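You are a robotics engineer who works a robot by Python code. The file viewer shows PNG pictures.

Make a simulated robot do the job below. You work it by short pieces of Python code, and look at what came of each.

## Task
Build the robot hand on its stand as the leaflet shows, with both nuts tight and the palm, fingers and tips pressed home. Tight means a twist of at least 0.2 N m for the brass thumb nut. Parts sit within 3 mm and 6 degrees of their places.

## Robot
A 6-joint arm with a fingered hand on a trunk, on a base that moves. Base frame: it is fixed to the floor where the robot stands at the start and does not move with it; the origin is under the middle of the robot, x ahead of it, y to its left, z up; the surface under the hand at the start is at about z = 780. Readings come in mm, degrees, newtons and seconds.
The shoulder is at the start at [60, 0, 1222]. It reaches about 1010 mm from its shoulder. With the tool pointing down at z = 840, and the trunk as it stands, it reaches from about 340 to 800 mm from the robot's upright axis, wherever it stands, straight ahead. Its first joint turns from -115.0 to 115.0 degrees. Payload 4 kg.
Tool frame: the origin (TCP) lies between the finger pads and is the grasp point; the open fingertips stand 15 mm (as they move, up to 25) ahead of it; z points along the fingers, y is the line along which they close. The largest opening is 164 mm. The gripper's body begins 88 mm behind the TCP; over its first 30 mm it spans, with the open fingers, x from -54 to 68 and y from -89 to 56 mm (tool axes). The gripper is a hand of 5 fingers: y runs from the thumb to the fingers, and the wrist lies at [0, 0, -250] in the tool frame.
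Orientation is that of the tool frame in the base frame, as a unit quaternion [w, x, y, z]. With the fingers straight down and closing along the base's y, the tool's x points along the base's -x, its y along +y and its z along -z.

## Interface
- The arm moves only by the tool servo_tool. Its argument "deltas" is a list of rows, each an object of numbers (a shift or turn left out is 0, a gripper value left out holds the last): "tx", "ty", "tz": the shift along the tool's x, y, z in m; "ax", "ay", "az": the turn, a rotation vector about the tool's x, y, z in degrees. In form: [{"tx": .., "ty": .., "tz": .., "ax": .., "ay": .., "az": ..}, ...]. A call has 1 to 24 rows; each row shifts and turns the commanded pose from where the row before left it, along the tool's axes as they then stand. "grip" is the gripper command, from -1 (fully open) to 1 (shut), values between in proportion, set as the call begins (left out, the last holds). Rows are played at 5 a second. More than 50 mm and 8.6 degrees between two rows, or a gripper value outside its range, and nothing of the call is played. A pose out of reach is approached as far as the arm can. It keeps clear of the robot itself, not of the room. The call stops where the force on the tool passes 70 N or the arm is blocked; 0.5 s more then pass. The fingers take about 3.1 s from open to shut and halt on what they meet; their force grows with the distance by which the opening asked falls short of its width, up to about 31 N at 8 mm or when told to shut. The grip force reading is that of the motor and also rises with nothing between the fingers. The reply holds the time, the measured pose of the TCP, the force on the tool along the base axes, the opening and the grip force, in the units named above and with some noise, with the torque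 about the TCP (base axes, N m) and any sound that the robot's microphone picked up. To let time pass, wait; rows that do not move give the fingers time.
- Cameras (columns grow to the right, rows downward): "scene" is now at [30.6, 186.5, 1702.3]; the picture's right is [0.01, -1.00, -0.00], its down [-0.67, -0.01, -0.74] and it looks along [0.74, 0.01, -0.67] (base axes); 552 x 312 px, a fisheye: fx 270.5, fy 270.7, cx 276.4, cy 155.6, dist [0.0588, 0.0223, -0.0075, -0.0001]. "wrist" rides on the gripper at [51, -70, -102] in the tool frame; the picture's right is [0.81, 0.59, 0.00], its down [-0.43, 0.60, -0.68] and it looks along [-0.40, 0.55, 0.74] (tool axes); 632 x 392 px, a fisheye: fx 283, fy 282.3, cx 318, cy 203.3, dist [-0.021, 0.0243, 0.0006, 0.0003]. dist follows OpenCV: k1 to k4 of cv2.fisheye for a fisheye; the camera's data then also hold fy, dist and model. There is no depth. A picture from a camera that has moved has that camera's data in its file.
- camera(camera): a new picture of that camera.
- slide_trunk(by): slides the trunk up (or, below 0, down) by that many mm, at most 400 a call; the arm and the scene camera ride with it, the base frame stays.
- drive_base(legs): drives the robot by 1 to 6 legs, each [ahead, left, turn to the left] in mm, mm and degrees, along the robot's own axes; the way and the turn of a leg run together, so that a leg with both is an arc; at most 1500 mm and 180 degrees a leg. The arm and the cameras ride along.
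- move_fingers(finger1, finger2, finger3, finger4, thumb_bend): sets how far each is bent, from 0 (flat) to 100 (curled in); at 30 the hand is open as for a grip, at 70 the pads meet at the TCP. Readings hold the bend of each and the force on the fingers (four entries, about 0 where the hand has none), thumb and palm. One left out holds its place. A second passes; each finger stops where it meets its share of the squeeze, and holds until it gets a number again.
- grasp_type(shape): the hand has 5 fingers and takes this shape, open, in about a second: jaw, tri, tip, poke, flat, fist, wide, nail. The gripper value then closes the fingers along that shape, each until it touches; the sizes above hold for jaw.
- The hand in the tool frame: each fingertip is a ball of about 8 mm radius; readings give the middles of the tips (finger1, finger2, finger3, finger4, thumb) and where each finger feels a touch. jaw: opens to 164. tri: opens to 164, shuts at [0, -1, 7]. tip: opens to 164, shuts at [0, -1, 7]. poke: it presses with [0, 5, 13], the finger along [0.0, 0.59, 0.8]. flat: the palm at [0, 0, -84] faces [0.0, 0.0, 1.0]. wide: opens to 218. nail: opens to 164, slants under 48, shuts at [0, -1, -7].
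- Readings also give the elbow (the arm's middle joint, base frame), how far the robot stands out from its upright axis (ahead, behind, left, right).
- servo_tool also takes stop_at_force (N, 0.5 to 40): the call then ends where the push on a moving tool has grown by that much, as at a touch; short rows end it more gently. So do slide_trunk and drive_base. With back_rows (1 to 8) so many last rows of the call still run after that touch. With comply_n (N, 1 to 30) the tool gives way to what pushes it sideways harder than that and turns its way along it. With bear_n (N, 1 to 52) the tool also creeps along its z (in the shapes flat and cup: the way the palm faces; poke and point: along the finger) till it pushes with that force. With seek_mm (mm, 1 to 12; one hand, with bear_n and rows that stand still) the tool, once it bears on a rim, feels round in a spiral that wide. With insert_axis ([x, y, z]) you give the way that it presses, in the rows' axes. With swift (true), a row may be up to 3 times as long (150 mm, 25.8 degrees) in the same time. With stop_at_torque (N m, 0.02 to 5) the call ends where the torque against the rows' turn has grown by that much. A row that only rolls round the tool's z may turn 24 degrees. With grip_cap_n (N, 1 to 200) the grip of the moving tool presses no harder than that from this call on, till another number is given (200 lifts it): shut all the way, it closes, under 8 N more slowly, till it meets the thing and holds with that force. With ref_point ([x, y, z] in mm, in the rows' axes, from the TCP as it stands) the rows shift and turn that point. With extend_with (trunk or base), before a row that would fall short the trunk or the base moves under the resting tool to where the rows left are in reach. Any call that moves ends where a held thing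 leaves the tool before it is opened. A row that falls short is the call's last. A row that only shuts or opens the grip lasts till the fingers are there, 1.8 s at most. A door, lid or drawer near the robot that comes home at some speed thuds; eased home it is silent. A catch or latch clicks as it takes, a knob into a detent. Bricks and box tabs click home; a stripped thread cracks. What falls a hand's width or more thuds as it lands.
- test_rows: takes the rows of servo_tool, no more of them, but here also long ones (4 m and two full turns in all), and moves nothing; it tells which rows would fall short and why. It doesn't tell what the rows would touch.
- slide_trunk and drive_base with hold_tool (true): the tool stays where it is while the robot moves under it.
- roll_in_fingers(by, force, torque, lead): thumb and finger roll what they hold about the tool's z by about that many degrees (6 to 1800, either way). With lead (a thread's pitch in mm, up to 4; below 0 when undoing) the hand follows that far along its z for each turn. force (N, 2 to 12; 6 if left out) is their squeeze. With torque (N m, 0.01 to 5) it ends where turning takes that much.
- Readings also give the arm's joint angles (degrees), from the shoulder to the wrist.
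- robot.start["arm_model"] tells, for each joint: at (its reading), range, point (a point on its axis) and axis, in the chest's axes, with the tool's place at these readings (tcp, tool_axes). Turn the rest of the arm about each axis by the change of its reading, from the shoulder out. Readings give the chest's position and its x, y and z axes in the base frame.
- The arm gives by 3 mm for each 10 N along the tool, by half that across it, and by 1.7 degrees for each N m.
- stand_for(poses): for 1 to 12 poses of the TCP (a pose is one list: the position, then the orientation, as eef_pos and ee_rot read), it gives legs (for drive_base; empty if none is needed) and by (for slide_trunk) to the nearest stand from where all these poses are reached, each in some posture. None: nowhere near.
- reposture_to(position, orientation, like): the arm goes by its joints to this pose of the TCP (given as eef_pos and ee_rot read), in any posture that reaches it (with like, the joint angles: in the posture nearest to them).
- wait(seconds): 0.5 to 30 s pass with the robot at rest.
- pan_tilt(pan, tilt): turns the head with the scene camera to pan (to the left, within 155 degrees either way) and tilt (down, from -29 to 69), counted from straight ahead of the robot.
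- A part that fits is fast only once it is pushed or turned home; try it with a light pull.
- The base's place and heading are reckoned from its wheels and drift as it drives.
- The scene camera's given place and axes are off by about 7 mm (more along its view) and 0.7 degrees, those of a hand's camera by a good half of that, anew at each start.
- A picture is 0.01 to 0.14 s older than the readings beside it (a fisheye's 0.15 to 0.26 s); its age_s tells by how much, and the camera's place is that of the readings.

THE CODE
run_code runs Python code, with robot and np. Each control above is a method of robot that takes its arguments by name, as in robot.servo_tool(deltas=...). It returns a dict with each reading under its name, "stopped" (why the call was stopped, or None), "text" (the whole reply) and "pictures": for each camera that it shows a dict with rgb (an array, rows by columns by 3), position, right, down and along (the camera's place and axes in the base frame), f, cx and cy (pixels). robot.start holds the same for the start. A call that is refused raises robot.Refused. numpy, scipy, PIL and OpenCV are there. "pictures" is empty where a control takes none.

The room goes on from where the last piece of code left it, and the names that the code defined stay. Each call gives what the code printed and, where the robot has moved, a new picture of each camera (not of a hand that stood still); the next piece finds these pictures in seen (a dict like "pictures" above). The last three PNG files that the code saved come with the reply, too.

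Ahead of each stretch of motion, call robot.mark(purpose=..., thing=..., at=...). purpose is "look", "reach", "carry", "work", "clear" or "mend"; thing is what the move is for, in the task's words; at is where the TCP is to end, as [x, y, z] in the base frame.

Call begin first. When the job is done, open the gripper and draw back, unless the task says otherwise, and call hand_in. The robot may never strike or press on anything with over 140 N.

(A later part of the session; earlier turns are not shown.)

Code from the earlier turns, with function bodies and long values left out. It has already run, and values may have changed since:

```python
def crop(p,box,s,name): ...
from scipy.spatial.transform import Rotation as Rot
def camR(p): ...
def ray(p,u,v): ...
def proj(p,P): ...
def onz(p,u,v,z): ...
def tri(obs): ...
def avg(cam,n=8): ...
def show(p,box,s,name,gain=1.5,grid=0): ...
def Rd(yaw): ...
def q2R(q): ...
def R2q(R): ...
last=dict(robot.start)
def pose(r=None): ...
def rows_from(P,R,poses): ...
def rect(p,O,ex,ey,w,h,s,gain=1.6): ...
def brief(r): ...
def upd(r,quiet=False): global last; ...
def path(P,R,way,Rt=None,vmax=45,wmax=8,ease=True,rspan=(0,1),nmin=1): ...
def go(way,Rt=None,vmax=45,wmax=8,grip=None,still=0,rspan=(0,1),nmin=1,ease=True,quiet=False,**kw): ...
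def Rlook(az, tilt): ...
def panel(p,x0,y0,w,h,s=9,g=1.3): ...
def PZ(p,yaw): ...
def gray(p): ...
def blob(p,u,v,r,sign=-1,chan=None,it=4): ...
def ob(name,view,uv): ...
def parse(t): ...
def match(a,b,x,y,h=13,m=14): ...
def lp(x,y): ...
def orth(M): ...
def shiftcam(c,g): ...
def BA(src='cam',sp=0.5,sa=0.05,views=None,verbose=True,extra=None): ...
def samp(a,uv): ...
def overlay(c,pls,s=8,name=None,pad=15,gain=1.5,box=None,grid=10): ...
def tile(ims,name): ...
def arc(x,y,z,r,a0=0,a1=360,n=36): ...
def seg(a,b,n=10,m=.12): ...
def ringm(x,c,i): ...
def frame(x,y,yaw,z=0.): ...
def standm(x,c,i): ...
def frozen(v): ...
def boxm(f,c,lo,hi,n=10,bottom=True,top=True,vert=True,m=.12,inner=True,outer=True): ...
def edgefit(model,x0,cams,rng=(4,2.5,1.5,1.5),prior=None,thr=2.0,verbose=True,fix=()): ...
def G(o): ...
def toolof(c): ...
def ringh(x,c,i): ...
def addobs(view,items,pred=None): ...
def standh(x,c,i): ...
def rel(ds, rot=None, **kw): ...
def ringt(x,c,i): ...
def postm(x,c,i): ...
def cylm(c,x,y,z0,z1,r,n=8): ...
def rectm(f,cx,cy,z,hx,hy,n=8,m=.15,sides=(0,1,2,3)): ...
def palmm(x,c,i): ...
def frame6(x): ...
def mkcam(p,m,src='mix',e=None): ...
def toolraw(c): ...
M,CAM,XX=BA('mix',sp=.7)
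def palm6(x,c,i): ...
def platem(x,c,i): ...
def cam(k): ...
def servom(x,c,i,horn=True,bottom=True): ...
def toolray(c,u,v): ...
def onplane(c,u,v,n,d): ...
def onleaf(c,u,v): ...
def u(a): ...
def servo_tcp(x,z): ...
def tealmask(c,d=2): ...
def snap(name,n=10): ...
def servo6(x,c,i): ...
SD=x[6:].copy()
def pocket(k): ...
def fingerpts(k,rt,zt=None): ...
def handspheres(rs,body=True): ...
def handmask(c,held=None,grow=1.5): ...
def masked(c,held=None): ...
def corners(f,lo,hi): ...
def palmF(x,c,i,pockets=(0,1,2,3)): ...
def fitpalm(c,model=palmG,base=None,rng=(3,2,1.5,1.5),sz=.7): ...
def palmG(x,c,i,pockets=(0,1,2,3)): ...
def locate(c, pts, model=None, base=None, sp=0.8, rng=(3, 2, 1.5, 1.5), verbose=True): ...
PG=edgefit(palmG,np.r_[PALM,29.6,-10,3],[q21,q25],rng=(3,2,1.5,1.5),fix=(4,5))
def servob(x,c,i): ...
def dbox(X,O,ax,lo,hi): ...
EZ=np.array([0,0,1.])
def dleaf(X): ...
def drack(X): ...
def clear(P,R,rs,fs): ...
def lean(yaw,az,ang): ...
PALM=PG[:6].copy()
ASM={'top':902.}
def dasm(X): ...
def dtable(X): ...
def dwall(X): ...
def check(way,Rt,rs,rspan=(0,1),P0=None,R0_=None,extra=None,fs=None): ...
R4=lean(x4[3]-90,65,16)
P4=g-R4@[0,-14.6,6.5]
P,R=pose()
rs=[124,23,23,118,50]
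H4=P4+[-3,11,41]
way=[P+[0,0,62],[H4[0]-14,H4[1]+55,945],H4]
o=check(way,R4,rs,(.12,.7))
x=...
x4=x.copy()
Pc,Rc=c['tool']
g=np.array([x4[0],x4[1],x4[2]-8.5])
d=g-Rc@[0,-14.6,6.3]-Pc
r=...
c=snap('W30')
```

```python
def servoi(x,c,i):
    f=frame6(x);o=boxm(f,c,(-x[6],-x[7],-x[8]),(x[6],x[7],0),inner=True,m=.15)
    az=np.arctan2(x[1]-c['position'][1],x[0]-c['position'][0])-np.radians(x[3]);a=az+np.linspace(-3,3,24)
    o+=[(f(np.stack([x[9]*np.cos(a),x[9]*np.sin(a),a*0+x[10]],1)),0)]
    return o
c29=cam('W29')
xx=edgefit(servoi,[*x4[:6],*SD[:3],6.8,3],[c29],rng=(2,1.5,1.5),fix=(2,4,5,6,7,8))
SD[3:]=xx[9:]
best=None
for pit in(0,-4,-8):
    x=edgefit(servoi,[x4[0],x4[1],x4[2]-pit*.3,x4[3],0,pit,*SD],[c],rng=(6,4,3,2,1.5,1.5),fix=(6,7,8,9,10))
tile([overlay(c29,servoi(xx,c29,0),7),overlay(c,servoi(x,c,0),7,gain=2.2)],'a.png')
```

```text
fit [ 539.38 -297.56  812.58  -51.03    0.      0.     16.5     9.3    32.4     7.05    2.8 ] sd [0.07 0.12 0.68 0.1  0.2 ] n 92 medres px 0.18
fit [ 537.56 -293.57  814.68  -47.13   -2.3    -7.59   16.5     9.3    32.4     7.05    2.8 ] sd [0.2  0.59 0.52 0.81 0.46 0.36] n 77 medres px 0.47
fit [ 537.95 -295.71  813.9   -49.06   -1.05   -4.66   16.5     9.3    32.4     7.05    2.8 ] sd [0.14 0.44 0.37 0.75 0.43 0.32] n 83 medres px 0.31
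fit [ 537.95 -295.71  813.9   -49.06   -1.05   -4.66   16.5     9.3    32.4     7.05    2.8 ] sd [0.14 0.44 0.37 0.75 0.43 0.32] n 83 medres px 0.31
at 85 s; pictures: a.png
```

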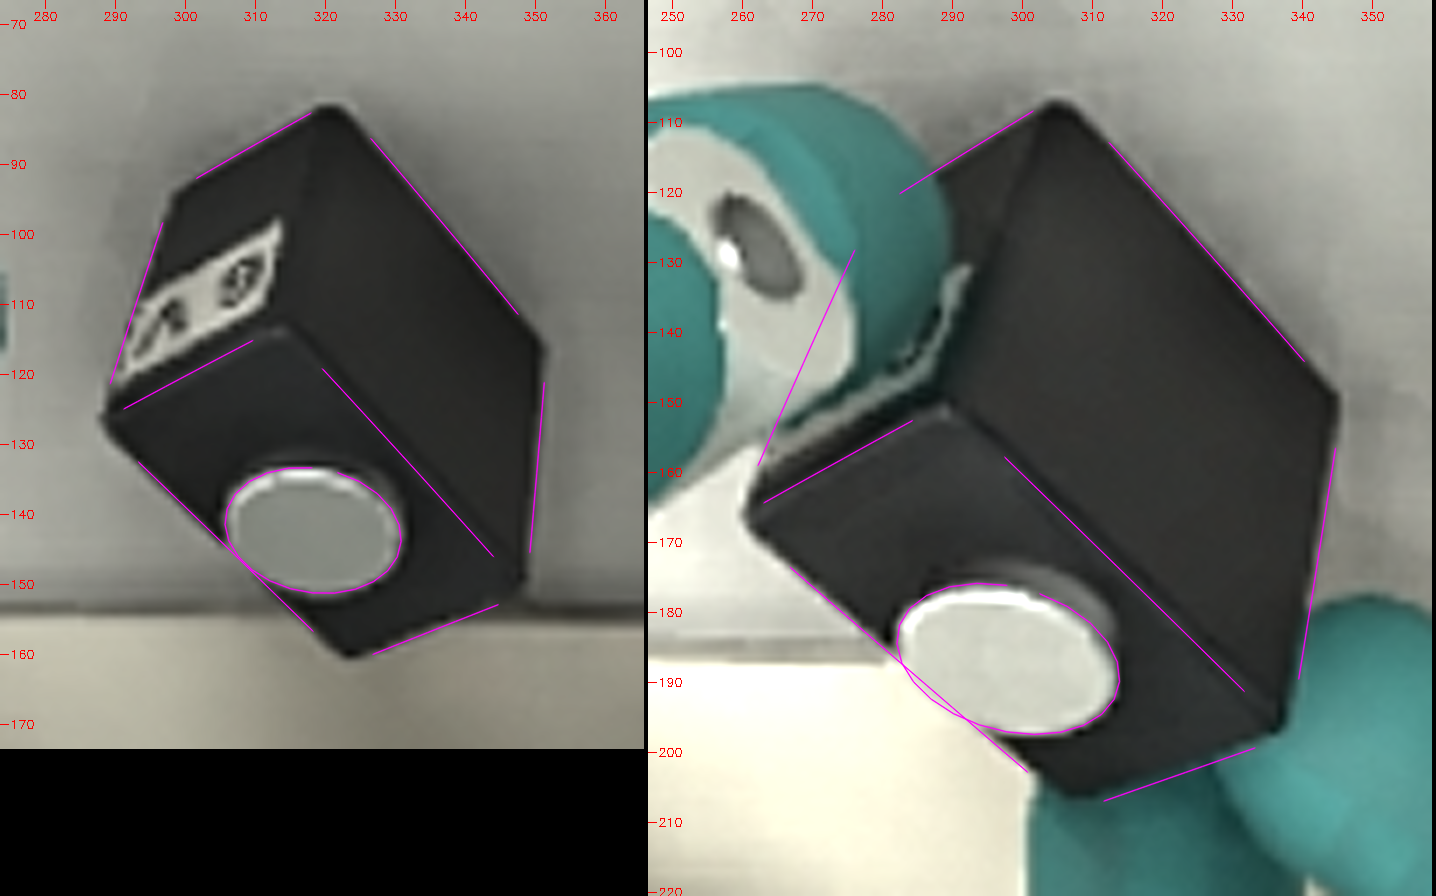

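```python
def R6(x): return Rot.from_euler('z',x[3],degrees=True).as_matrix()@Rot.from_rotvec([x[4],x[5],0],degrees=True).as_matrix()
def x6(p,R):
    yaw=np.degrees(np.arctan2(R[1,0],R[0,0]))
    for _ in range(5):
        rv=Rot.from_matrix(Rot.from_euler('z',-yaw,degrees=True).as_matrix()@R).as_rotvec(degrees=True);yaw+=rv[2]
    return np.array([*p,yaw,rv[0],rv[1]])
def inhand(c,x):
    Pc,Rc=c['tool'];return Rc.T@(np.array(x[:3])-Pc),Rc.T@R6(x)
def fromhand(c,H):
    Pc,Rc=c['tool'];return x6(Pc+Rc@H[0],Rc@H[1])
def toolfor(H,p,R):
    Rt=R@H[1].T;return np.array(p)-Rt@H[0],Rt
H=inhand(c,x)
print([H[1].T@(np.array(t)-H[0]) for t in last['fingertips']])
RP=R6(PALM)
T,Rt=toolfor(H,frame6(PALM)([0,12.5,32.4+8]),RP);print(T,Rt[:,2])
rs=[124,12,12,118,37];P,R=pose()
ex_=np.array([[*(H[0]+H[1]@[a,0,-b]),12] for a in(-8,8) for b in(10,23)])
way=[P+[-3,12,50],[P[0]-16,P[1]+70,945],[T[0],T[1]-20,985],T]
o=check(way,Rt,rs,(.3,.85),extra=ex_)
ASM['top']=877.;print(clear(T-[0,0,20],Rt,rs,[dasm]))
```

```text
[array([-20.57, 119.54, -16.42]), array([22.72,  5.9 , -6.97]), array([24.84, -7.04, -2.28]), array([ -24.6 , -106.01,   32.22]), array([-21.95,  -1.63, -11.17])]
[563.24 -25.36 914.27] [ 0.07 -0.22 -0.97]
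{'leaf': (13.1, np.float64(0.17)), 'rack': (18.3, np.float64(0.0)), 'asm': (-12.0, np.float64(0.96)), 'table': (4.8, np.float64(0.0)), 'wall': (346.4, np.float64(0.98))} every row is in reach
[0.1]
at 85 s; pictures: scene, wrist
```

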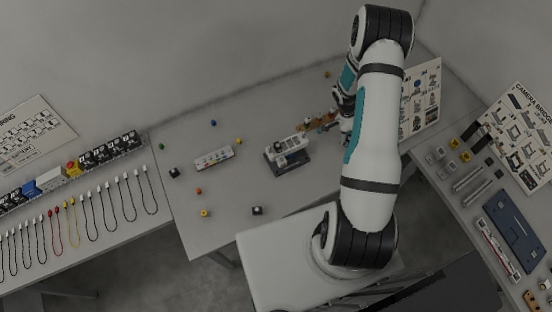

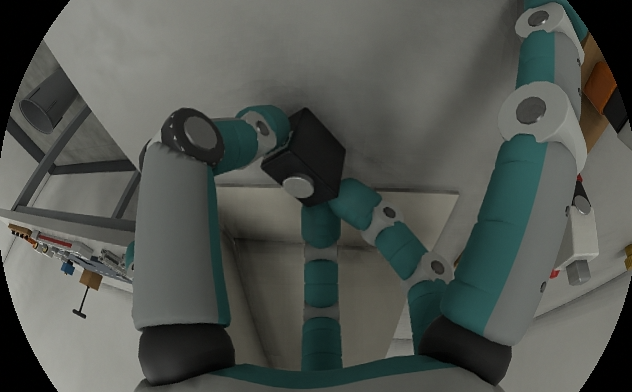

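```python
ASM['top']=902.
T=T+[0,0,2];way[-1]=T
robot.mark(purpose='carry',thing='servo',at=(T-[0,0,22]).tolist())
r=go(way,Rt,vmax=34,rspan=(.3,.85),still=1);print(r['fingertips'])
c=snap('W31')
def seated(k):
    return [(p,0) for p,_ in []]
def asmm(x,c,i,filled=(),open_=(0,1,2,3)):
    f=frame6(x);o=palmG(x,c,i,pockets=())
    for k in open_: o+=rectm(f,0,(k-1.5)*25.,0,17.6,10.5)
    for k in filled:
        a=np.linspace(0,2*np.pi,24);o+=[(f(np.stack([7.05*np.cos(a),7.05*np.sin(a)+(k-1.5)*25,a*0+HZ],1)),0)]
    return o
def findpts(c,names,verbose=True):
    out=[];m=handmask(c) if 'mask' not in c else c['mask']
    for nme,rad,sg in names:
        uv=proj(c,XX[nme]);d=np.linalg.norm(XX[nme]-c['position']);rr=rad/d*283
        if not(rr+3<uv[0]<629-rr and rr+3<uv[1]<389-rr) or np.hypot(uv[0]-318,uv[1]-203)>300: continue
        U,V=np.meshgrid(np.arange(632),np.arange(392))
        if m[np.hypot(U-uv[0],V-uv[1])<rr+2].any(): continue
        try: b=np.array(blob(c,uv[0],uv[1],rr+1.5,sg))
        except Exception: continue
        g=gray(c);con=np.median(g[(np.abs(np.hypot(U-b[0],V-b[1])-rr-2)<1)])/max(np.median(g[np.hypot(U-b[0],V-b[1])<rr*.7]),1)
        if verbose: print(nme,uv,b-uv,round(float(con),2))
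        if np.all(np.isfinite(b)) and np.linalg.norm(b-uv)<4.5 and con>1.6: out.append((nme,b))
    return out
MAPP=[('sFL',5,-1),('sFR',5,-1),('sBL',5,-1),('sBR',5,-1),('rackhole',3,-1)]
x=edgefit(servoi,[*fromhand(c,H),*SD],[c],rng=(4,3,2,1.5,1.5),fix=(6,7,8,9,10));H2=inhand(c,x);print(H[0],H2[0])
cm=masked(c,corners(frame6(x),(-17,-10,-33),(17,10,2)))
pts=findpts(cm,MAPP)
overlay(c,servoi(x,c,0)+palmG(PG,c,0),5,'a.png',box=(170,0,480,280),grid=20,gain=1.8);
```

```text
t=89.5 pos=[564.3 -24.1 918.3] yaw=-82.6 z_ax=[0.066, -0.225, -0.972] F=[-0.2, -0.3, -1.1] T=[0.01, 0.04, 0.01] open=105.0 gf=7.8 ff=[0.0, 4.4, 5.1, 0.0, 5.6, 0.0] stop=None
    touch: [-, [2.3, 4.5, 2.2], [-4.1, 5.1, 1.2], -, [0.3, -32.4, 6.8]] | joints allow a turn about the tool's z of: [140.0, -200.0]
[[118.2, -39.1, -16.1], [5.5, 9.4, 2.1], [-6.9, 8.3, 1.4], [-112.5, -35.8, -11.3], [0.1, -37.3, 6.3]]
fit [550.53 -26.62 920.35  12.58  -3.82  -1.35  16.5    9.3   32.4    7.05   2.8 ] sd [0.37 0.38 0.46 1.15 0.68 0.5 ] n 69 medres px 0.39
[ -1.18 -15.    -3.79] [ -1.38 -14.11  -3.43]
sFR [235.43  74.24] [-1.14  0.57] 3.41
sBL [413.93  75.15] [-11.34  -4.  ] 1.16
at 90 s; pictures: scene, wrist, a.png
```

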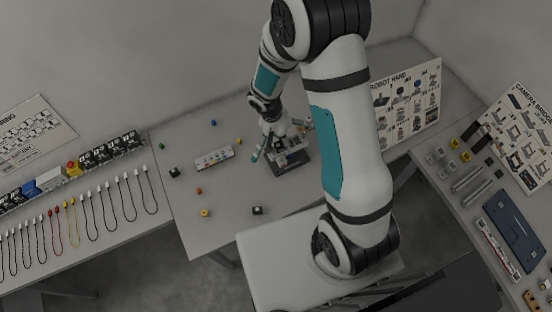

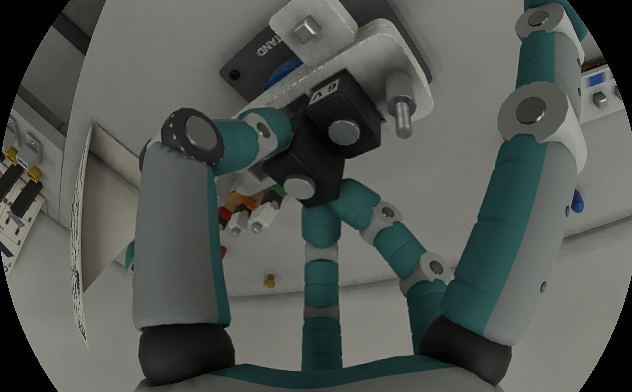

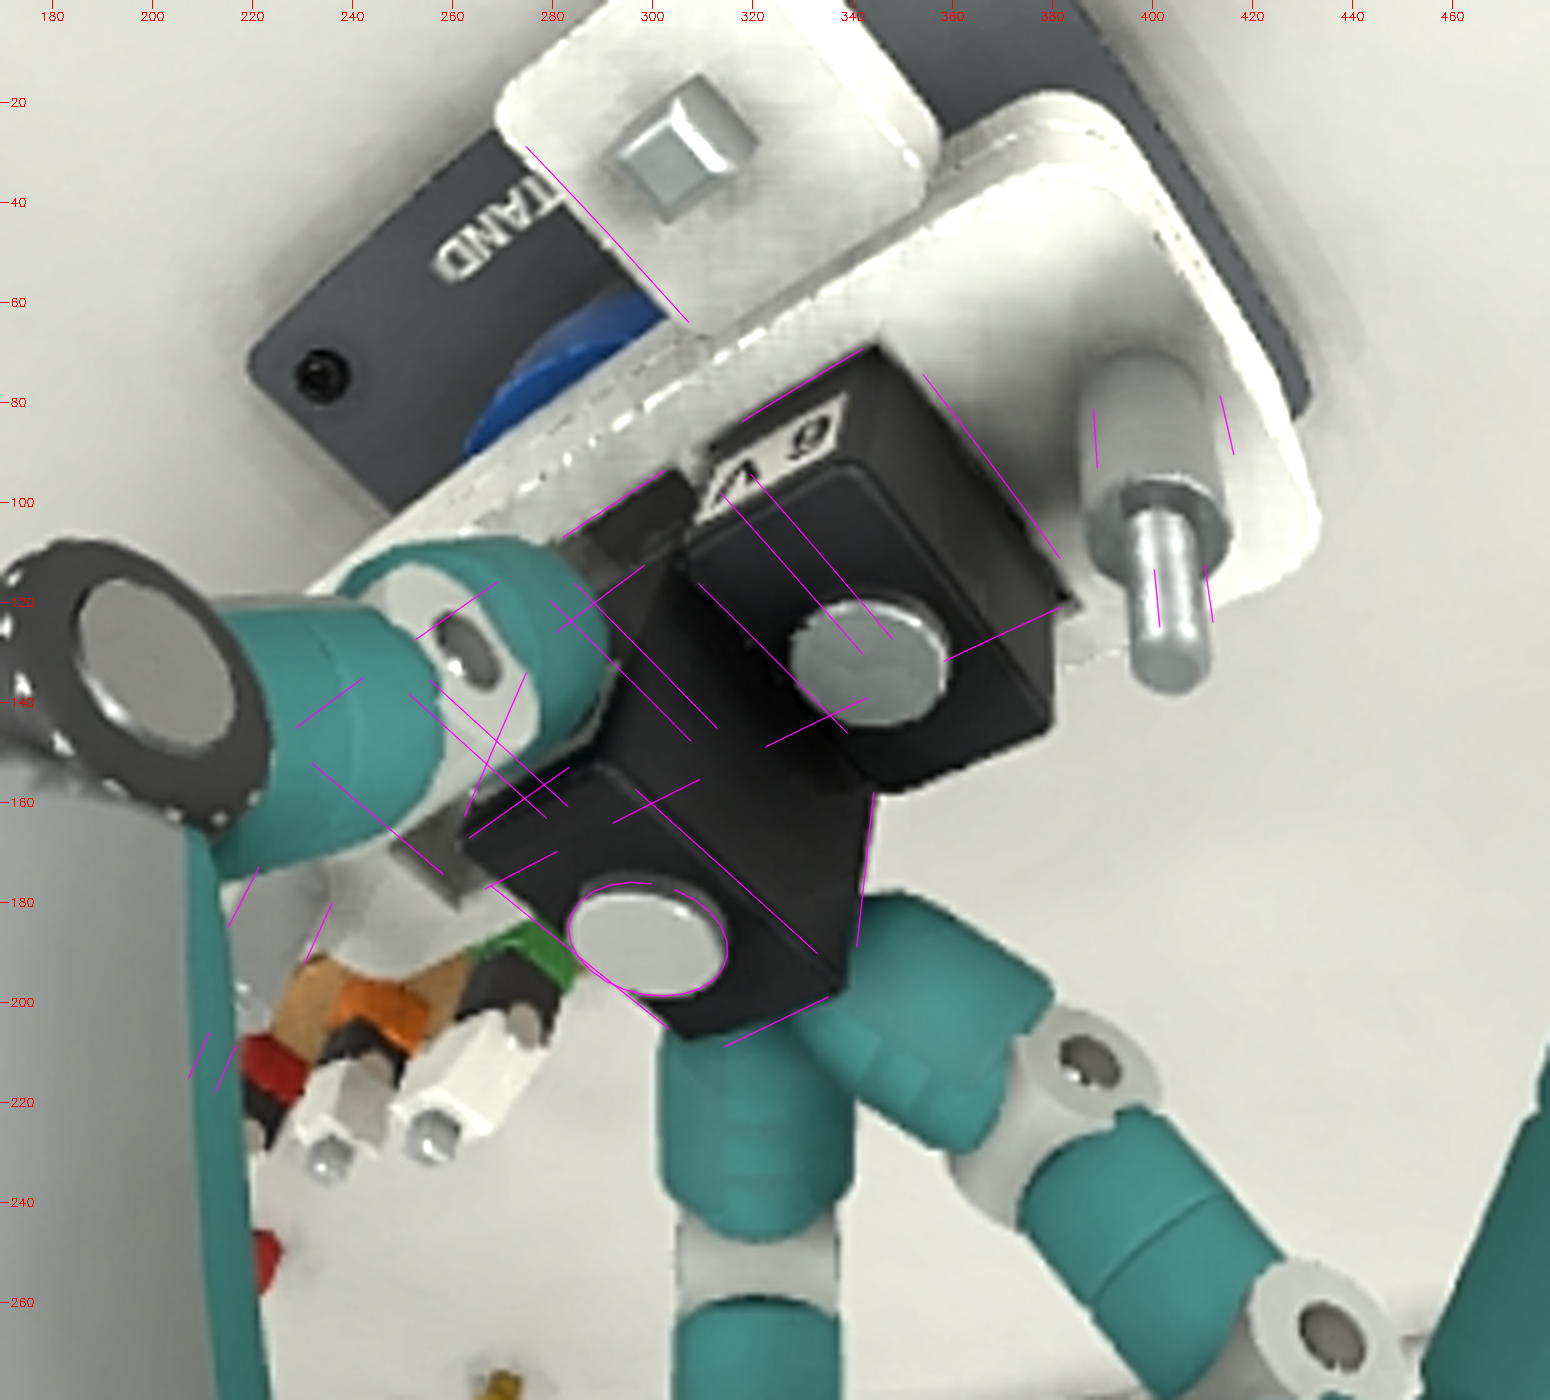

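```python
def rboxm(f,c,lo,hi,r,n=10,m=.1,skip=()):
    # silhouette of a rounded box
    lo=np.array(lo,float)+r;hi=np.array(hi,float)-r;O=f([0,0,0]);A=np.stack([f(e)-O for e in np.eye(3)],1);cl=A.T@(c['position']-O);out=[]
    vis={(a,s):(cl[a]>hi[a] if s else cl[a]<lo[a]) for a in range(3) for s in(0,1)};vis=frozen(vis)
    for a in range(3):
        b,d=(a+1)%3,(a+2)%3
        for sb in(0,1):
            for sd in(0,1):
                if vis[(b,sb)]==vis[(d,sd)] or (a,sb,sd) in skip: continue
                p=np.zeros(3);p[b]=(lo,hi)[sb][b];p[d]=(lo,hi)[sd][d];q=p.copy();p[a]=lo[a];q[a]=hi[a]
                e=np.eye(3)[a];nr=np.cross(e,p-cl);nr/=np.linalg.norm(nr);o=np.zeros(3);o[b]=2*sb-1;o[d]=2*sd-1
                nr*=np.sign(nr@o);out.append((seg(f(p+nr*r),f(q+nr*r),n,m),0))
    return out
def servoR(x,c,i,skip=()):
    f=frame6(x);o=rboxm(f,c,(-x[6],-x[7],-x[8]),(x[6],x[7],0),1.5,skip=skip)
    az=np.arctan2(x[1]-c['position'][1],x[0]-c['position'][0])-np.radians(x[3]);a=az+np.linspace(-2,2,18)
    o+=[(f(np.stack([x[9]*np.cos(a),x[9]*np.sin(a),a*0+x[10]],1)),0)]
    return o
for k,x0 in(('W29',x4[:6]),('W22',[545,171.4,812.8,61,0,0]),('W23',[545,170.2,812.8,61,0,0])):
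    cc=cam(k);cc['mask']=tealmask(cc);xx=edgefit(servoR,[*x0[:2],813.3,x0[3],0,0,17,10,33,7,2.5],[cc],rng=(3,2,1.5,1.5),fix=(4,5,7))
SR=np.array([17.,10,33,7,2.5])
c30=cam('W30');x=edgefit(servoR,[*fromhand(c30,H),*SR],[c30],rng=(3,2,1.5,1.5),fix=(6,7,8,9,10));H=inhand(c30,x)
ims=[overlay(c30,servoR(x,c30,0),6,gain=2.2)]
x0=fromhand(c,H);sk=lambda x,c,i:servoR(x,c,i,skip=((0,1,0),))
x=edgefit(sk,[*x0,*SR],[c],rng=(3,2,1.5,1.5),fix=(6,7,8,9,10),prior=lambda y:np.r_[(y[:3]-x0[:3])/.7,(y[3:6]-x0[3:])/1.5]);print(x0)
ims.append(overlay(c,servoR(x,c,0),6,gain=3));tile(ims,'a.png')
```

```text
fit [ 538.88 -302.34  808.39  -50.35    0.      0.     17.37   10.     35.14    7.41    2.09] sd [0.18 1.78 1.73 0.73 0.27 0.91 0.18 0.34] n 82 medres px 0.11
fit [547.5  172.37 808.77  61.36   0.     0.    17.15  10.    35.74   7.12   2.35] sd [0.95 0.37 1.72 0.63 0.21 1.16 0.18 0.51] n 82 medres px 0.08
fit [548.68 171.22 808.18  61.21   0.     0.    17.34  10.    34.91   7.3    2.52] sd [0.87 0.3  1.17 0.55 0.21 0.87 0.15 0.33] n 82 medres px 0.13
fit [ 537.53 -297.8   812.96  -49.51    0.59   -3.36   17.     10.     33.      7.      2.5 ] sd [0.19 0.73 0.44 0.75 0.87 0.68] n 60 medres px 0.19
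fit [551.86 -27.89 919.7    7.61   1.33   0.91  17.    10.    33.     7.     2.5 ] sd [0.34 0.31 0.33 1.04 0.84 0.58] n 54 medres px 0.22
[551.06 -27.92 919.53   8.24   1.69   1.31]
at 90 s; pictures: a.png
```

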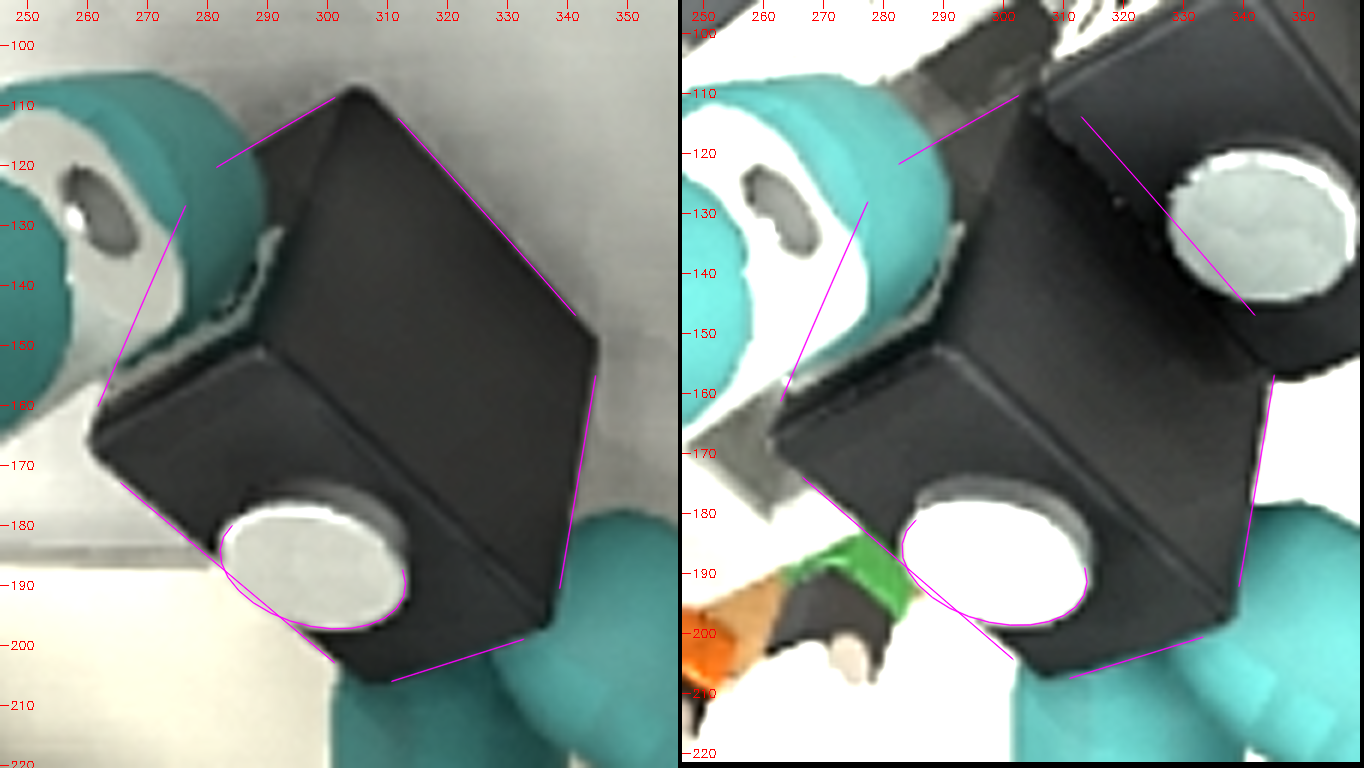

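```python
D=[]
for k,x0 in(('W29',x4[:6]),('W22',[545,171.4,812.8,61,0,0]),('W23',[545,170.2,812.8,61,0,0])):
    cc=cam(k);cc['mask']=tealmask(cc);xx=edgefit(servoR,[*x0[:2],814.5,x0[3],0,0,16.6,9.6,33.5,7,2.5],[cc],rng=(3,2,1.5,1.5),fix=(4,5),prior=lambda y:[(y[2]-y[8]-781)/.02]);D.append(xx[6:])
SR=np.mean(D,0);print(SR)
x=edgefit(servoR,[*fromhand(c30,H),*SR],[c30],rng=(3,2,1.5,1.5),fix=(6,7,8,9,10),prior=lambda y:[(corners(frame6(y),(-15,-8,-SR[2]),(15,8,0))[:,2].min()-781)/.7]);H=inhand(c30,x)
# first servo's seat
c28=masked(cam('W28'));q28=locate(c28,[],lambda x,c,i:palmG(x,c,i,(0,1,2)),PG)
def servoS(x,c,i): return servoR(x,c,i,skip=((0,1,0),(1,0,0),(2,1,1),(2,0,0)))
xs=edgefit(servoS,[*pocket(3)[:2],899,9,0,0,*SR],[q28],rng=(4,3,2,1.5),fix=(4,5,6,7,8,9,10));print(xs[:3]-frame6(PG)([0,37.5,0]))
HZ=xs[2]-PG[2]+SR[4]
def asmS(x,c,i,filled,open_):
    f=frame6(x);o=[(seg(f([-52,x[6],x[7]]),f([-28,x[6],x[7]]),10,0),0)]
    for k in range(4):
        if k in open_: o+=rectm(f,0,(k-1.5)*25.,0,17.6,10.5)
        else: o+=rectm(f,0,(k-1.5)*25.,0,17.6,10.5,sides=(3,2) if k==3 else (3,))
    for s in(1,-1):
        p=f([0,s*66,0]);o+=cylm(c,p[0],p[1],p[2]+2,p[2]+17,5.9);o+=cylm(c,p[0],p[1],p[2]+33,p[2]+41,3.)
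    return o
cm=masked(c,corners(frame6(fromhand(c,H)),(-17,-10,-33),(17,10,2)))
q=locate(cm,pts,lambda x,c,i:asmS(x,c,i,(3,),(0,1)),PG,rng=(4,3,2,1.5,1.5))
q['mask']=tealmask(q);x0=fromhand(q,H)
x=edgefit(sk,[*x0,*SR],[q],rng=(3,2,1.5,1.5),fix=(6,7,8,9,10),prior=lambda y:np.r_[(y[:3]-x0[:3])/.7,(y[3:6]-x0[3:])/1.5]);print(x0)
bot=frame6(x)([0,0,-SR[2]]);print('bottom',bot,'corr',frame6(PG)([0,12.5,0])-bot)
overlay(q,servoR(x,q,0)+asmS(PG,q,0,(3,),(0,1)),5,'a.png',box=(200,10,440,230),grid=20,gain=1.8);
```

```text
fit [ 539.51 -296.46  814.4   -50.34    0.      0.     16.51    9.52   33.4     7.03    1.96] sd [0.08 0.24 0.39 0.74 0.15 0.15 0.39 0.13 0.33] n 84 medres px 0.11
fit [544.2  171.11 815.2   61.38   0.     0.    16.42   9.58  34.2    6.81   2.24] sd [0.25 0.12 0.69 0.64 0.17 0.14 0.69 0.15 0.5 ] n 84 medres px 0.08
fit [544.56 169.85 814.02  61.21   0.     0.    16.41   9.48  33.02   6.9    2.36] sd [0.22 0.1  0.44 0.56 0.14 0.13 0.44 0.12 0.32] n 84 medres px 0.13
[16.45  9.52 33.54  6.91  2.19]
fit [ 538.05 -294.71  815.23  -48.33   -1.03   -4.84   16.45    9.52   33.54    6.91    2.19] sd [0.14 0.64 0.39 0.7  0.67 0.56] n 61 medres px 0.13
fit [ 0.02 -0.24 -0.25  0.01 -0.01  0.03] sd [0.25 0.13 0.23 0.04 0.04 0.1 ] n 106 medres px 0.18
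fit [543.22  -2.28 901.19   7.98   0.     0.    16.45   9.52  33.54   6.91   2.19] sd [0.97 0.63 1.23 1.03] n 34 medres px 0.17
[-1.09  0.7  23.92]
fit [ 0.04  1.32  0.37  0.01 -0.   -0.01] sd [0.2  0.12 0.36 0.05 0.04 0.04] n 86 medres px 0.22
fit [549.77 -24.59 922.47   9.02   0.32  -0.51  16.45   9.52  33.54   6.91   2.19] sd [0.3  0.27 0.3  0.96 0.71 0.49] n 52 medres px 0.16
[548.95 -24.53 922.38   9.47   0.17  -0.2 ]
bottom [550.03 -24.36 888.93] corr [ -1.76  -3.3  -11.66]
at 90 s; pictures: a.png
```

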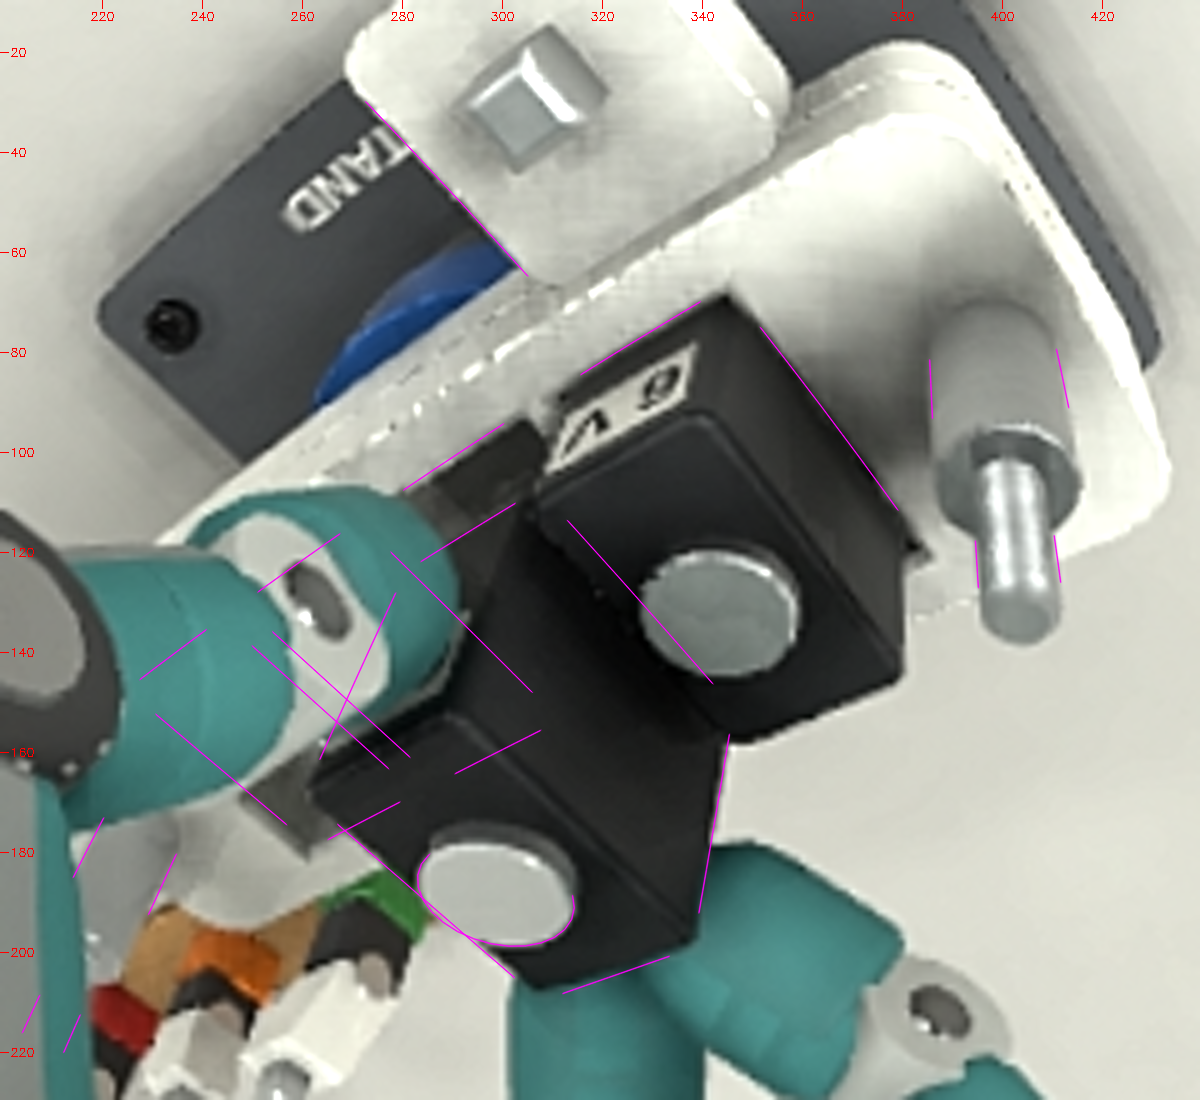

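```python
z0=pose()[0][2]
r=rel([[-1.1,-2.0,-2],[-.5,-1.0,-3]]+[[0,0,-2.5]]*8,stop_at_force=4)
print('went',z0-pose()[0][2],r['fingertips'])
c=snap('W32');show(c,(200,40,400,230),5,'a.png',1.8,20);
```

```text
t=91.5 pos=[563.1 -27.2 905.7] yaw=-82.7 z_ax=[0.063, -0.223, -0.973] F=[0.4, 0.6, 0.0] T=[0.0, 0.0, -0.02] open=105.0 gf=2.3 ff=[0.0, 0.0, 0.1, 0.1, 3.5, 0.0] stop=stopped in row 7: the force on the tool changed by as much as was asked; the commanded pose now lies on the row's line, as far along as the tool got
    touch: [-, -, -, -, [0.0, -31.7, 6.3]] | joints allow a turn about the tool's z of: [140.0, -200.0] | stopped in row 7: the force on the tool changed by as much as was asked; the commanded pose now lies on the row's line, as far along as the tool got
went 12.599999999999909 [[118.2, -39.1, -16.1], [5.8, 8.2, 1.4], [-6.8, 8.4, 1.5], [-112.5, -35.8, -11.3], [0.9, -38.5, 6.8]]
at 91 s; pictures: scene, wrist, a.png
```

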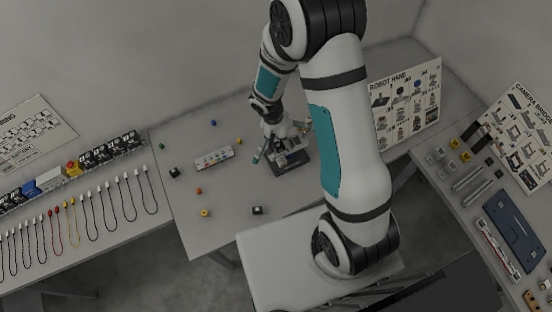

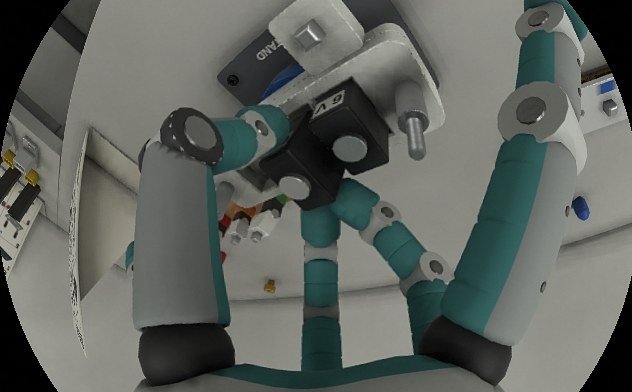

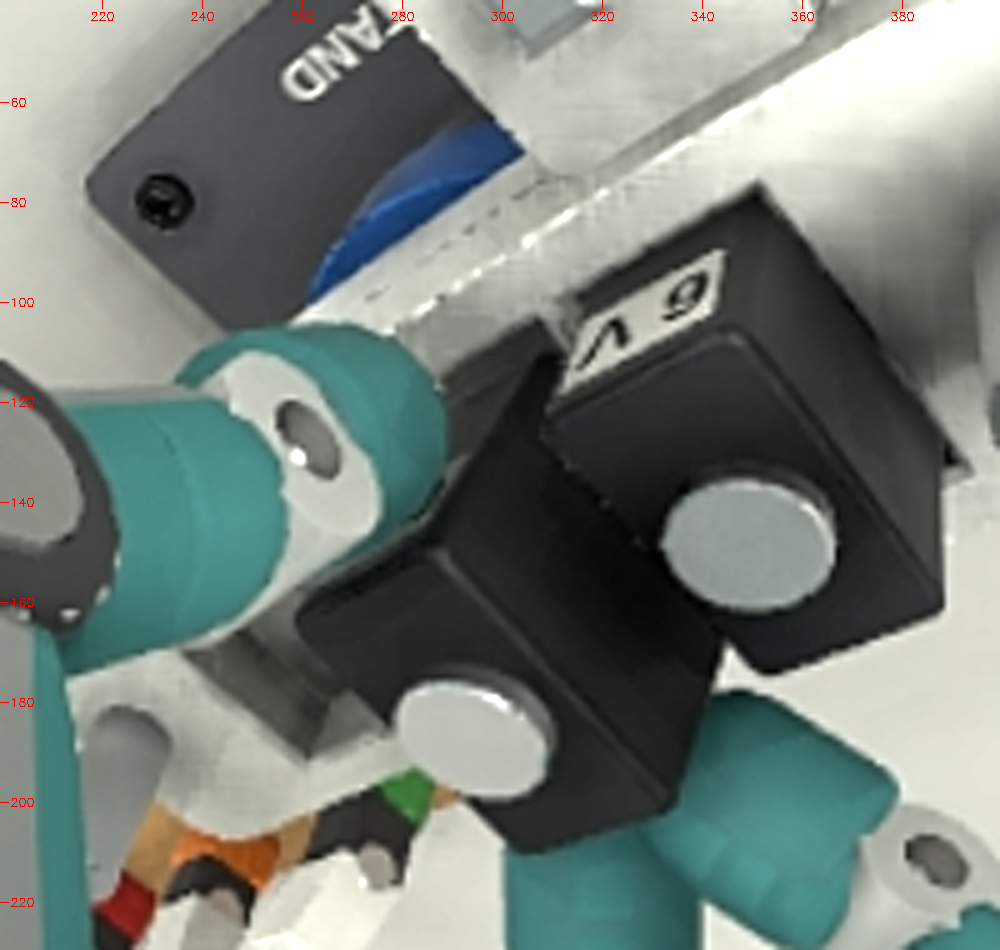

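```python
cm=masked(c,corners(frame6(fromhand(c,H)),(-19,-12,-33),(17,10,3)))
pts=findpts(cm,MAPP[:2]);q=locate(cm,pts,lambda x,c,i:asmS(x,c,i,(3,),(0,1)),PG,rng=(4,3,2,1.5,1.5))
q['mask']=tealmask(q);x0=fromhand(q,H);print(x0)
def servoT(x,c,i):
    f=frame6(x);o=rboxm(f,c,(-x[6],-x[7],-x[8]),(x[6],x[7],0),1.5,skip=((0,1,0),(1,0,0),(2,0,0)))
    az=np.arctan2(x[1]-c['position'][1],x[0]-c['position'][0])-np.radians(x[3]);a=az+np.linspace(-2,2,18)
    o+=[(f(np.stack([x[9]*np.cos(a),x[9]*np.sin(a),a*0+x[10]],1)),0)]
    o+=[(seg(f([-x[6]+.3,x[7]-.3,-3]),f([-x[6]+.3,x[7]-.3,-28]),10),0)]
    return o
for dp in(-4,-8):
    x1=x0+[-2,0,1,0,0,dp]
    x=edgefit(servoT,[*x1,*SR],[q],rng=(4,3,2,1.5,1.5),fix=(6,7,8,9,10),prior=lambda y:np.r_[(y[:3]-x1[:3])/2,(y[3:6]-x1[3:])/4])
    print((corners(frame6(x),(-16.5,-9.5,-33.5),(16.5,9.5,-33.5))[::2]-frame6(PG)([0,12.5,0]))@R6(PG))
overlay(q,servoT(x,q,0)+asmS(PG,q,0,(3,),(0,1)),6,'a.png',box=(220,60,400,230),grid=20,gain=2.2);
```

```text
sFR [233.94  79.87] [-1.29  0.02] 2.91
fit [0.78 0.65 0.01 0.06 0.01 0.01] sd [0.2  0.15 0.37 0.1  0.04 0.04] n 81 medres px 0.33
[548.24 -28.26 910.3    9.44   0.02  -0.2 ]
fit [547.22 -29.13 911.24  13.77  -0.16  -7.96  16.45   9.52  33.54   6.91   2.19] sd [0.73 0.73 0.75 1.3  1.51 1.04] n 53 medres px 0.18
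[[-12.16 -11.79  -1.48]
 [-13.7    7.15  -1.53]
 [ 20.41  -9.15   3.09]
 [ 18.88   9.79   3.04]]
fit [547.27 -29.16 911.18  13.96  -0.35  -8.14  16.45   9.52  33.54   6.91   2.19] sd [0.73 0.73 0.74 1.23 1.44 0.94] n 53 medres px 0.15
[[-11.98 -11.98  -1.54]
 [-13.57   6.96  -1.65]
 [ 20.57  -9.22   3.13]
 [ 18.99   9.72   3.02]]
at 91 s; pictures: a.png
```

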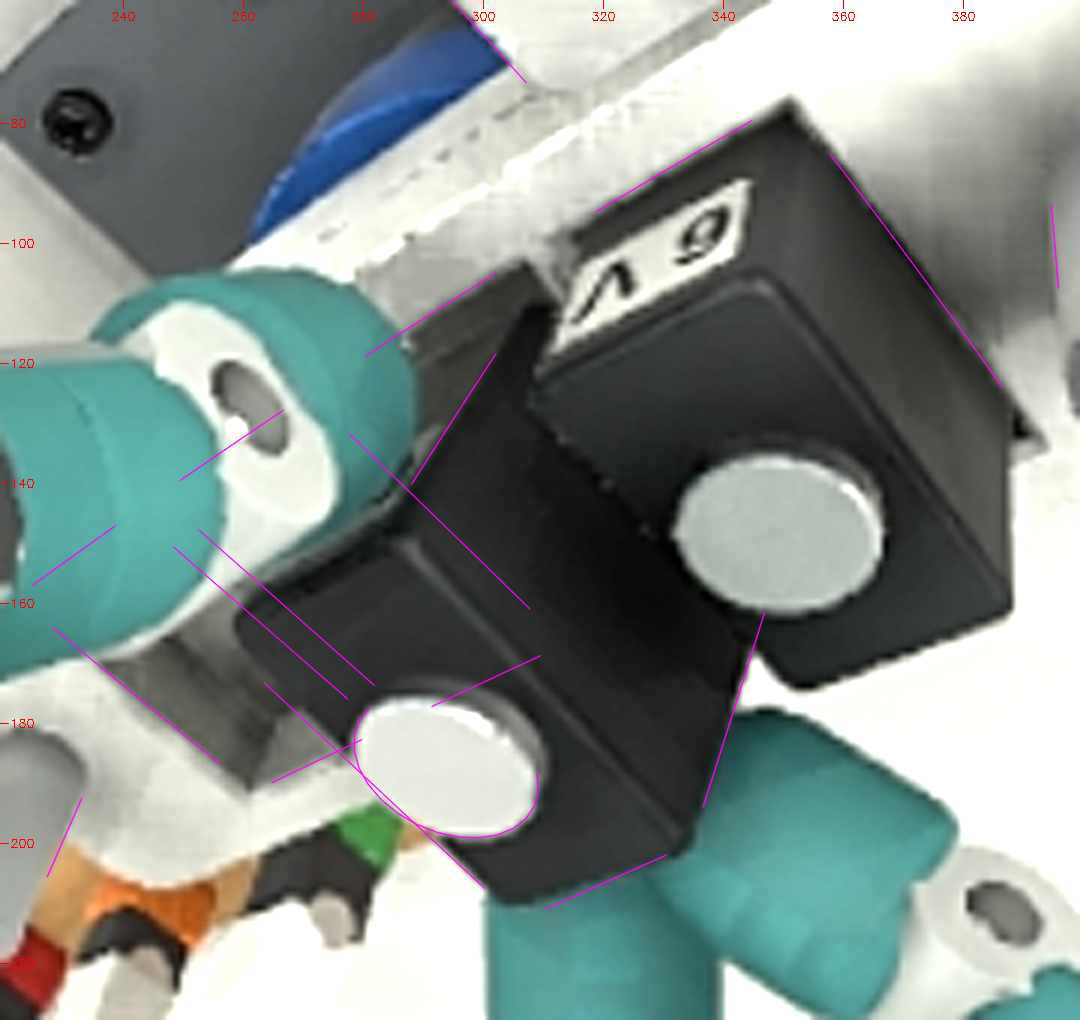

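```python
def move_obj(q,x,p,Rw,n=3,**kw):
    # move the held object from pose x to place p, turn Rw (both in q's frame); rows about the object
    Pc,Rc=q['tool'];Hh=inhand(q,x);R1=R6(x);rv=Rot.from_matrix(Rw@R1.T).as_rotvec();ps=[]
    for t in np.arange(1,n+1)/n:
        ps.append(toolfor(Hh,np.array(x[:3])*(1-t)+np.array(p)*t,Rot.from_rotvec(rv*t).as_matrix()@R1))
    return rows_from(Pc,Rc,ps)
robot.mark(purpose='mend',thing='servo',at=[562,-26,897])
H=inhand(q,x)
rows=move_obj(q,x,frame6(PG)([0,12.5,33.5+3.5]),R6(PG),3)
r=upd(robot.servo_tool(deltas=rows+[{'tx':0.}]));print(r['fingertips'])
c=snap('W33')
cm=masked(c,corners(frame6(fromhand(c,H)),(-19,-12,-33),(17,10,3)))
pts=findpts(cm,MAPP[:2]);q=locate(cm,pts,lambda x,c,i:asmS(x,c,i,(3,),(0,1)),PG,rng=(4,3,2,1.5,1.5))
q['mask']=tealmask(q);x1=fromhand(q,H);print(x1)
x=edgefit(servoT,[*x1,*SR],[q],rng=(4,3,2,1.5,1.5),fix=(6,7,8,9,10),prior=lambda y:np.r_[(y[:3]-x1[:3])/2,(y[3:6]-x1[3:])/4])
print((corners(frame6(x),(-16.5,-9.5,-33.5),(16.5,9.5,-33.5))[::2]-frame6(PG)([0,12.5,0]))@R6(PG))
overlay(q,servoT(x,q,0)+asmS(PG,q,0,(3,),(0,1)),6,'a.png',box=(220,60,400,230),grid=20,gain=2.2);
```

```text
t=92.5 pos=[563.2 -27.2 905.4] yaw=-87.2 z_ax=[-0.089, -0.245, -0.965] F=[-0.9, -0.1, 0.3] T=[-0.04, 0.01, 0.0] open=105.2 gf=1.8 ff=[0.0, 0.1, 0.0, 0.1, 4.0, 0.0] stop=None
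    touch: [-, -, -, -, [-0.3, -30.8, 5.4]] | joints allow a turn about the tool's z of: [150.0, -190.0]
[[118.2, -39.1, -16.1], [5.8, 8.2, 1.4], [-6.4, 9.6, 1.1], [-112.5, -35.8, -11.3], [0.2, -37.1, 7.1]]
sFR [251.75  95.88] [ 0.51 -0.81] 2.96
fit [ 0.57 -0.29  1.55  0.02 -0.   -0.  ] sd [0.17 0.13 0.38 0.06 0.04 0.04] n 71 medres px 0.16
[547.83 -28.44 914.65   9.46   0.    -0.1 ]
fit [549.07 -28.57 914.41  10.48  -0.87  -0.21  16.45   9.52  33.54   6.91   2.19] sd [0.5  0.67 0.7  1.15 1.72 1.03] n 49 medres px 0.2
[[-15.5  -11.41   3.72]
 [-15.95   7.58   3.43]
 [ 17.49 -10.63   3.84]
 [ 17.04   8.36   3.55]]
at 93 s; pictures: scene, wrist, a.png
```

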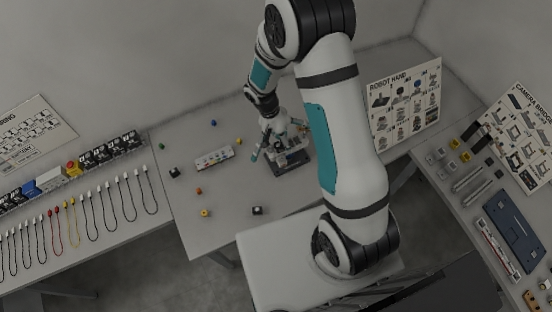

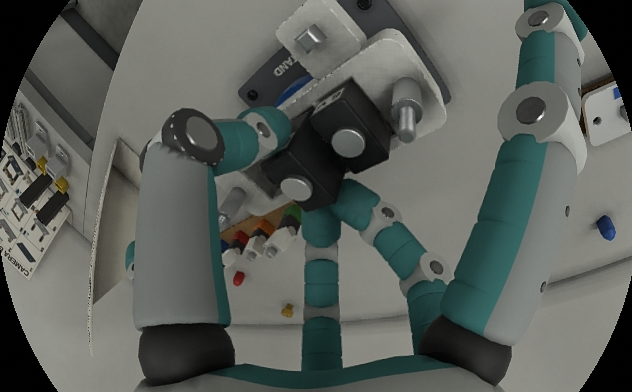

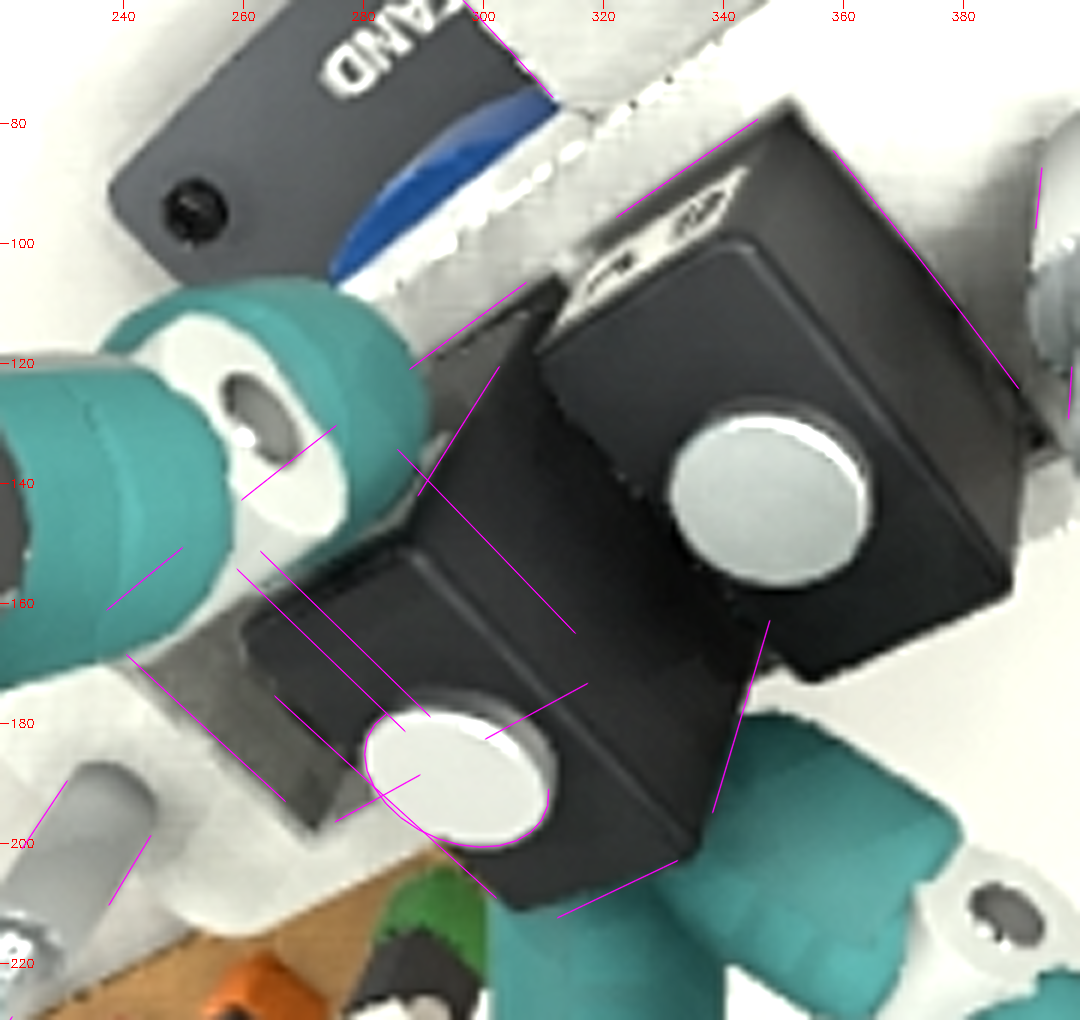

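```python
f=frame6(x)
def servoU(x,c,i):
    f=frame6(x);return servoT(x,c,i)+[(seg(f([-x[6]+.2,-1,-x[8]+.9]),f([-x[6]+.2,7.5,-x[8]+.9]),8,0),0)]
a=overlay(q,servoU(x,q,0)[-2:]+rectm(frame6(PG),0,12.5,0,17.6,10.5,m=0),16,box=(280,95,330,145),grid=10,gain=3)
b=show(q,(280,95,330,145),16,None,3,10);tile([a,b],'a.png')
print((q['position']-frame6(PG)([-17.6,12.5,0]))@R6(PG))
```

```text
[-21.78  78.74 121.39]
at 93 s; pictures: a.png
```

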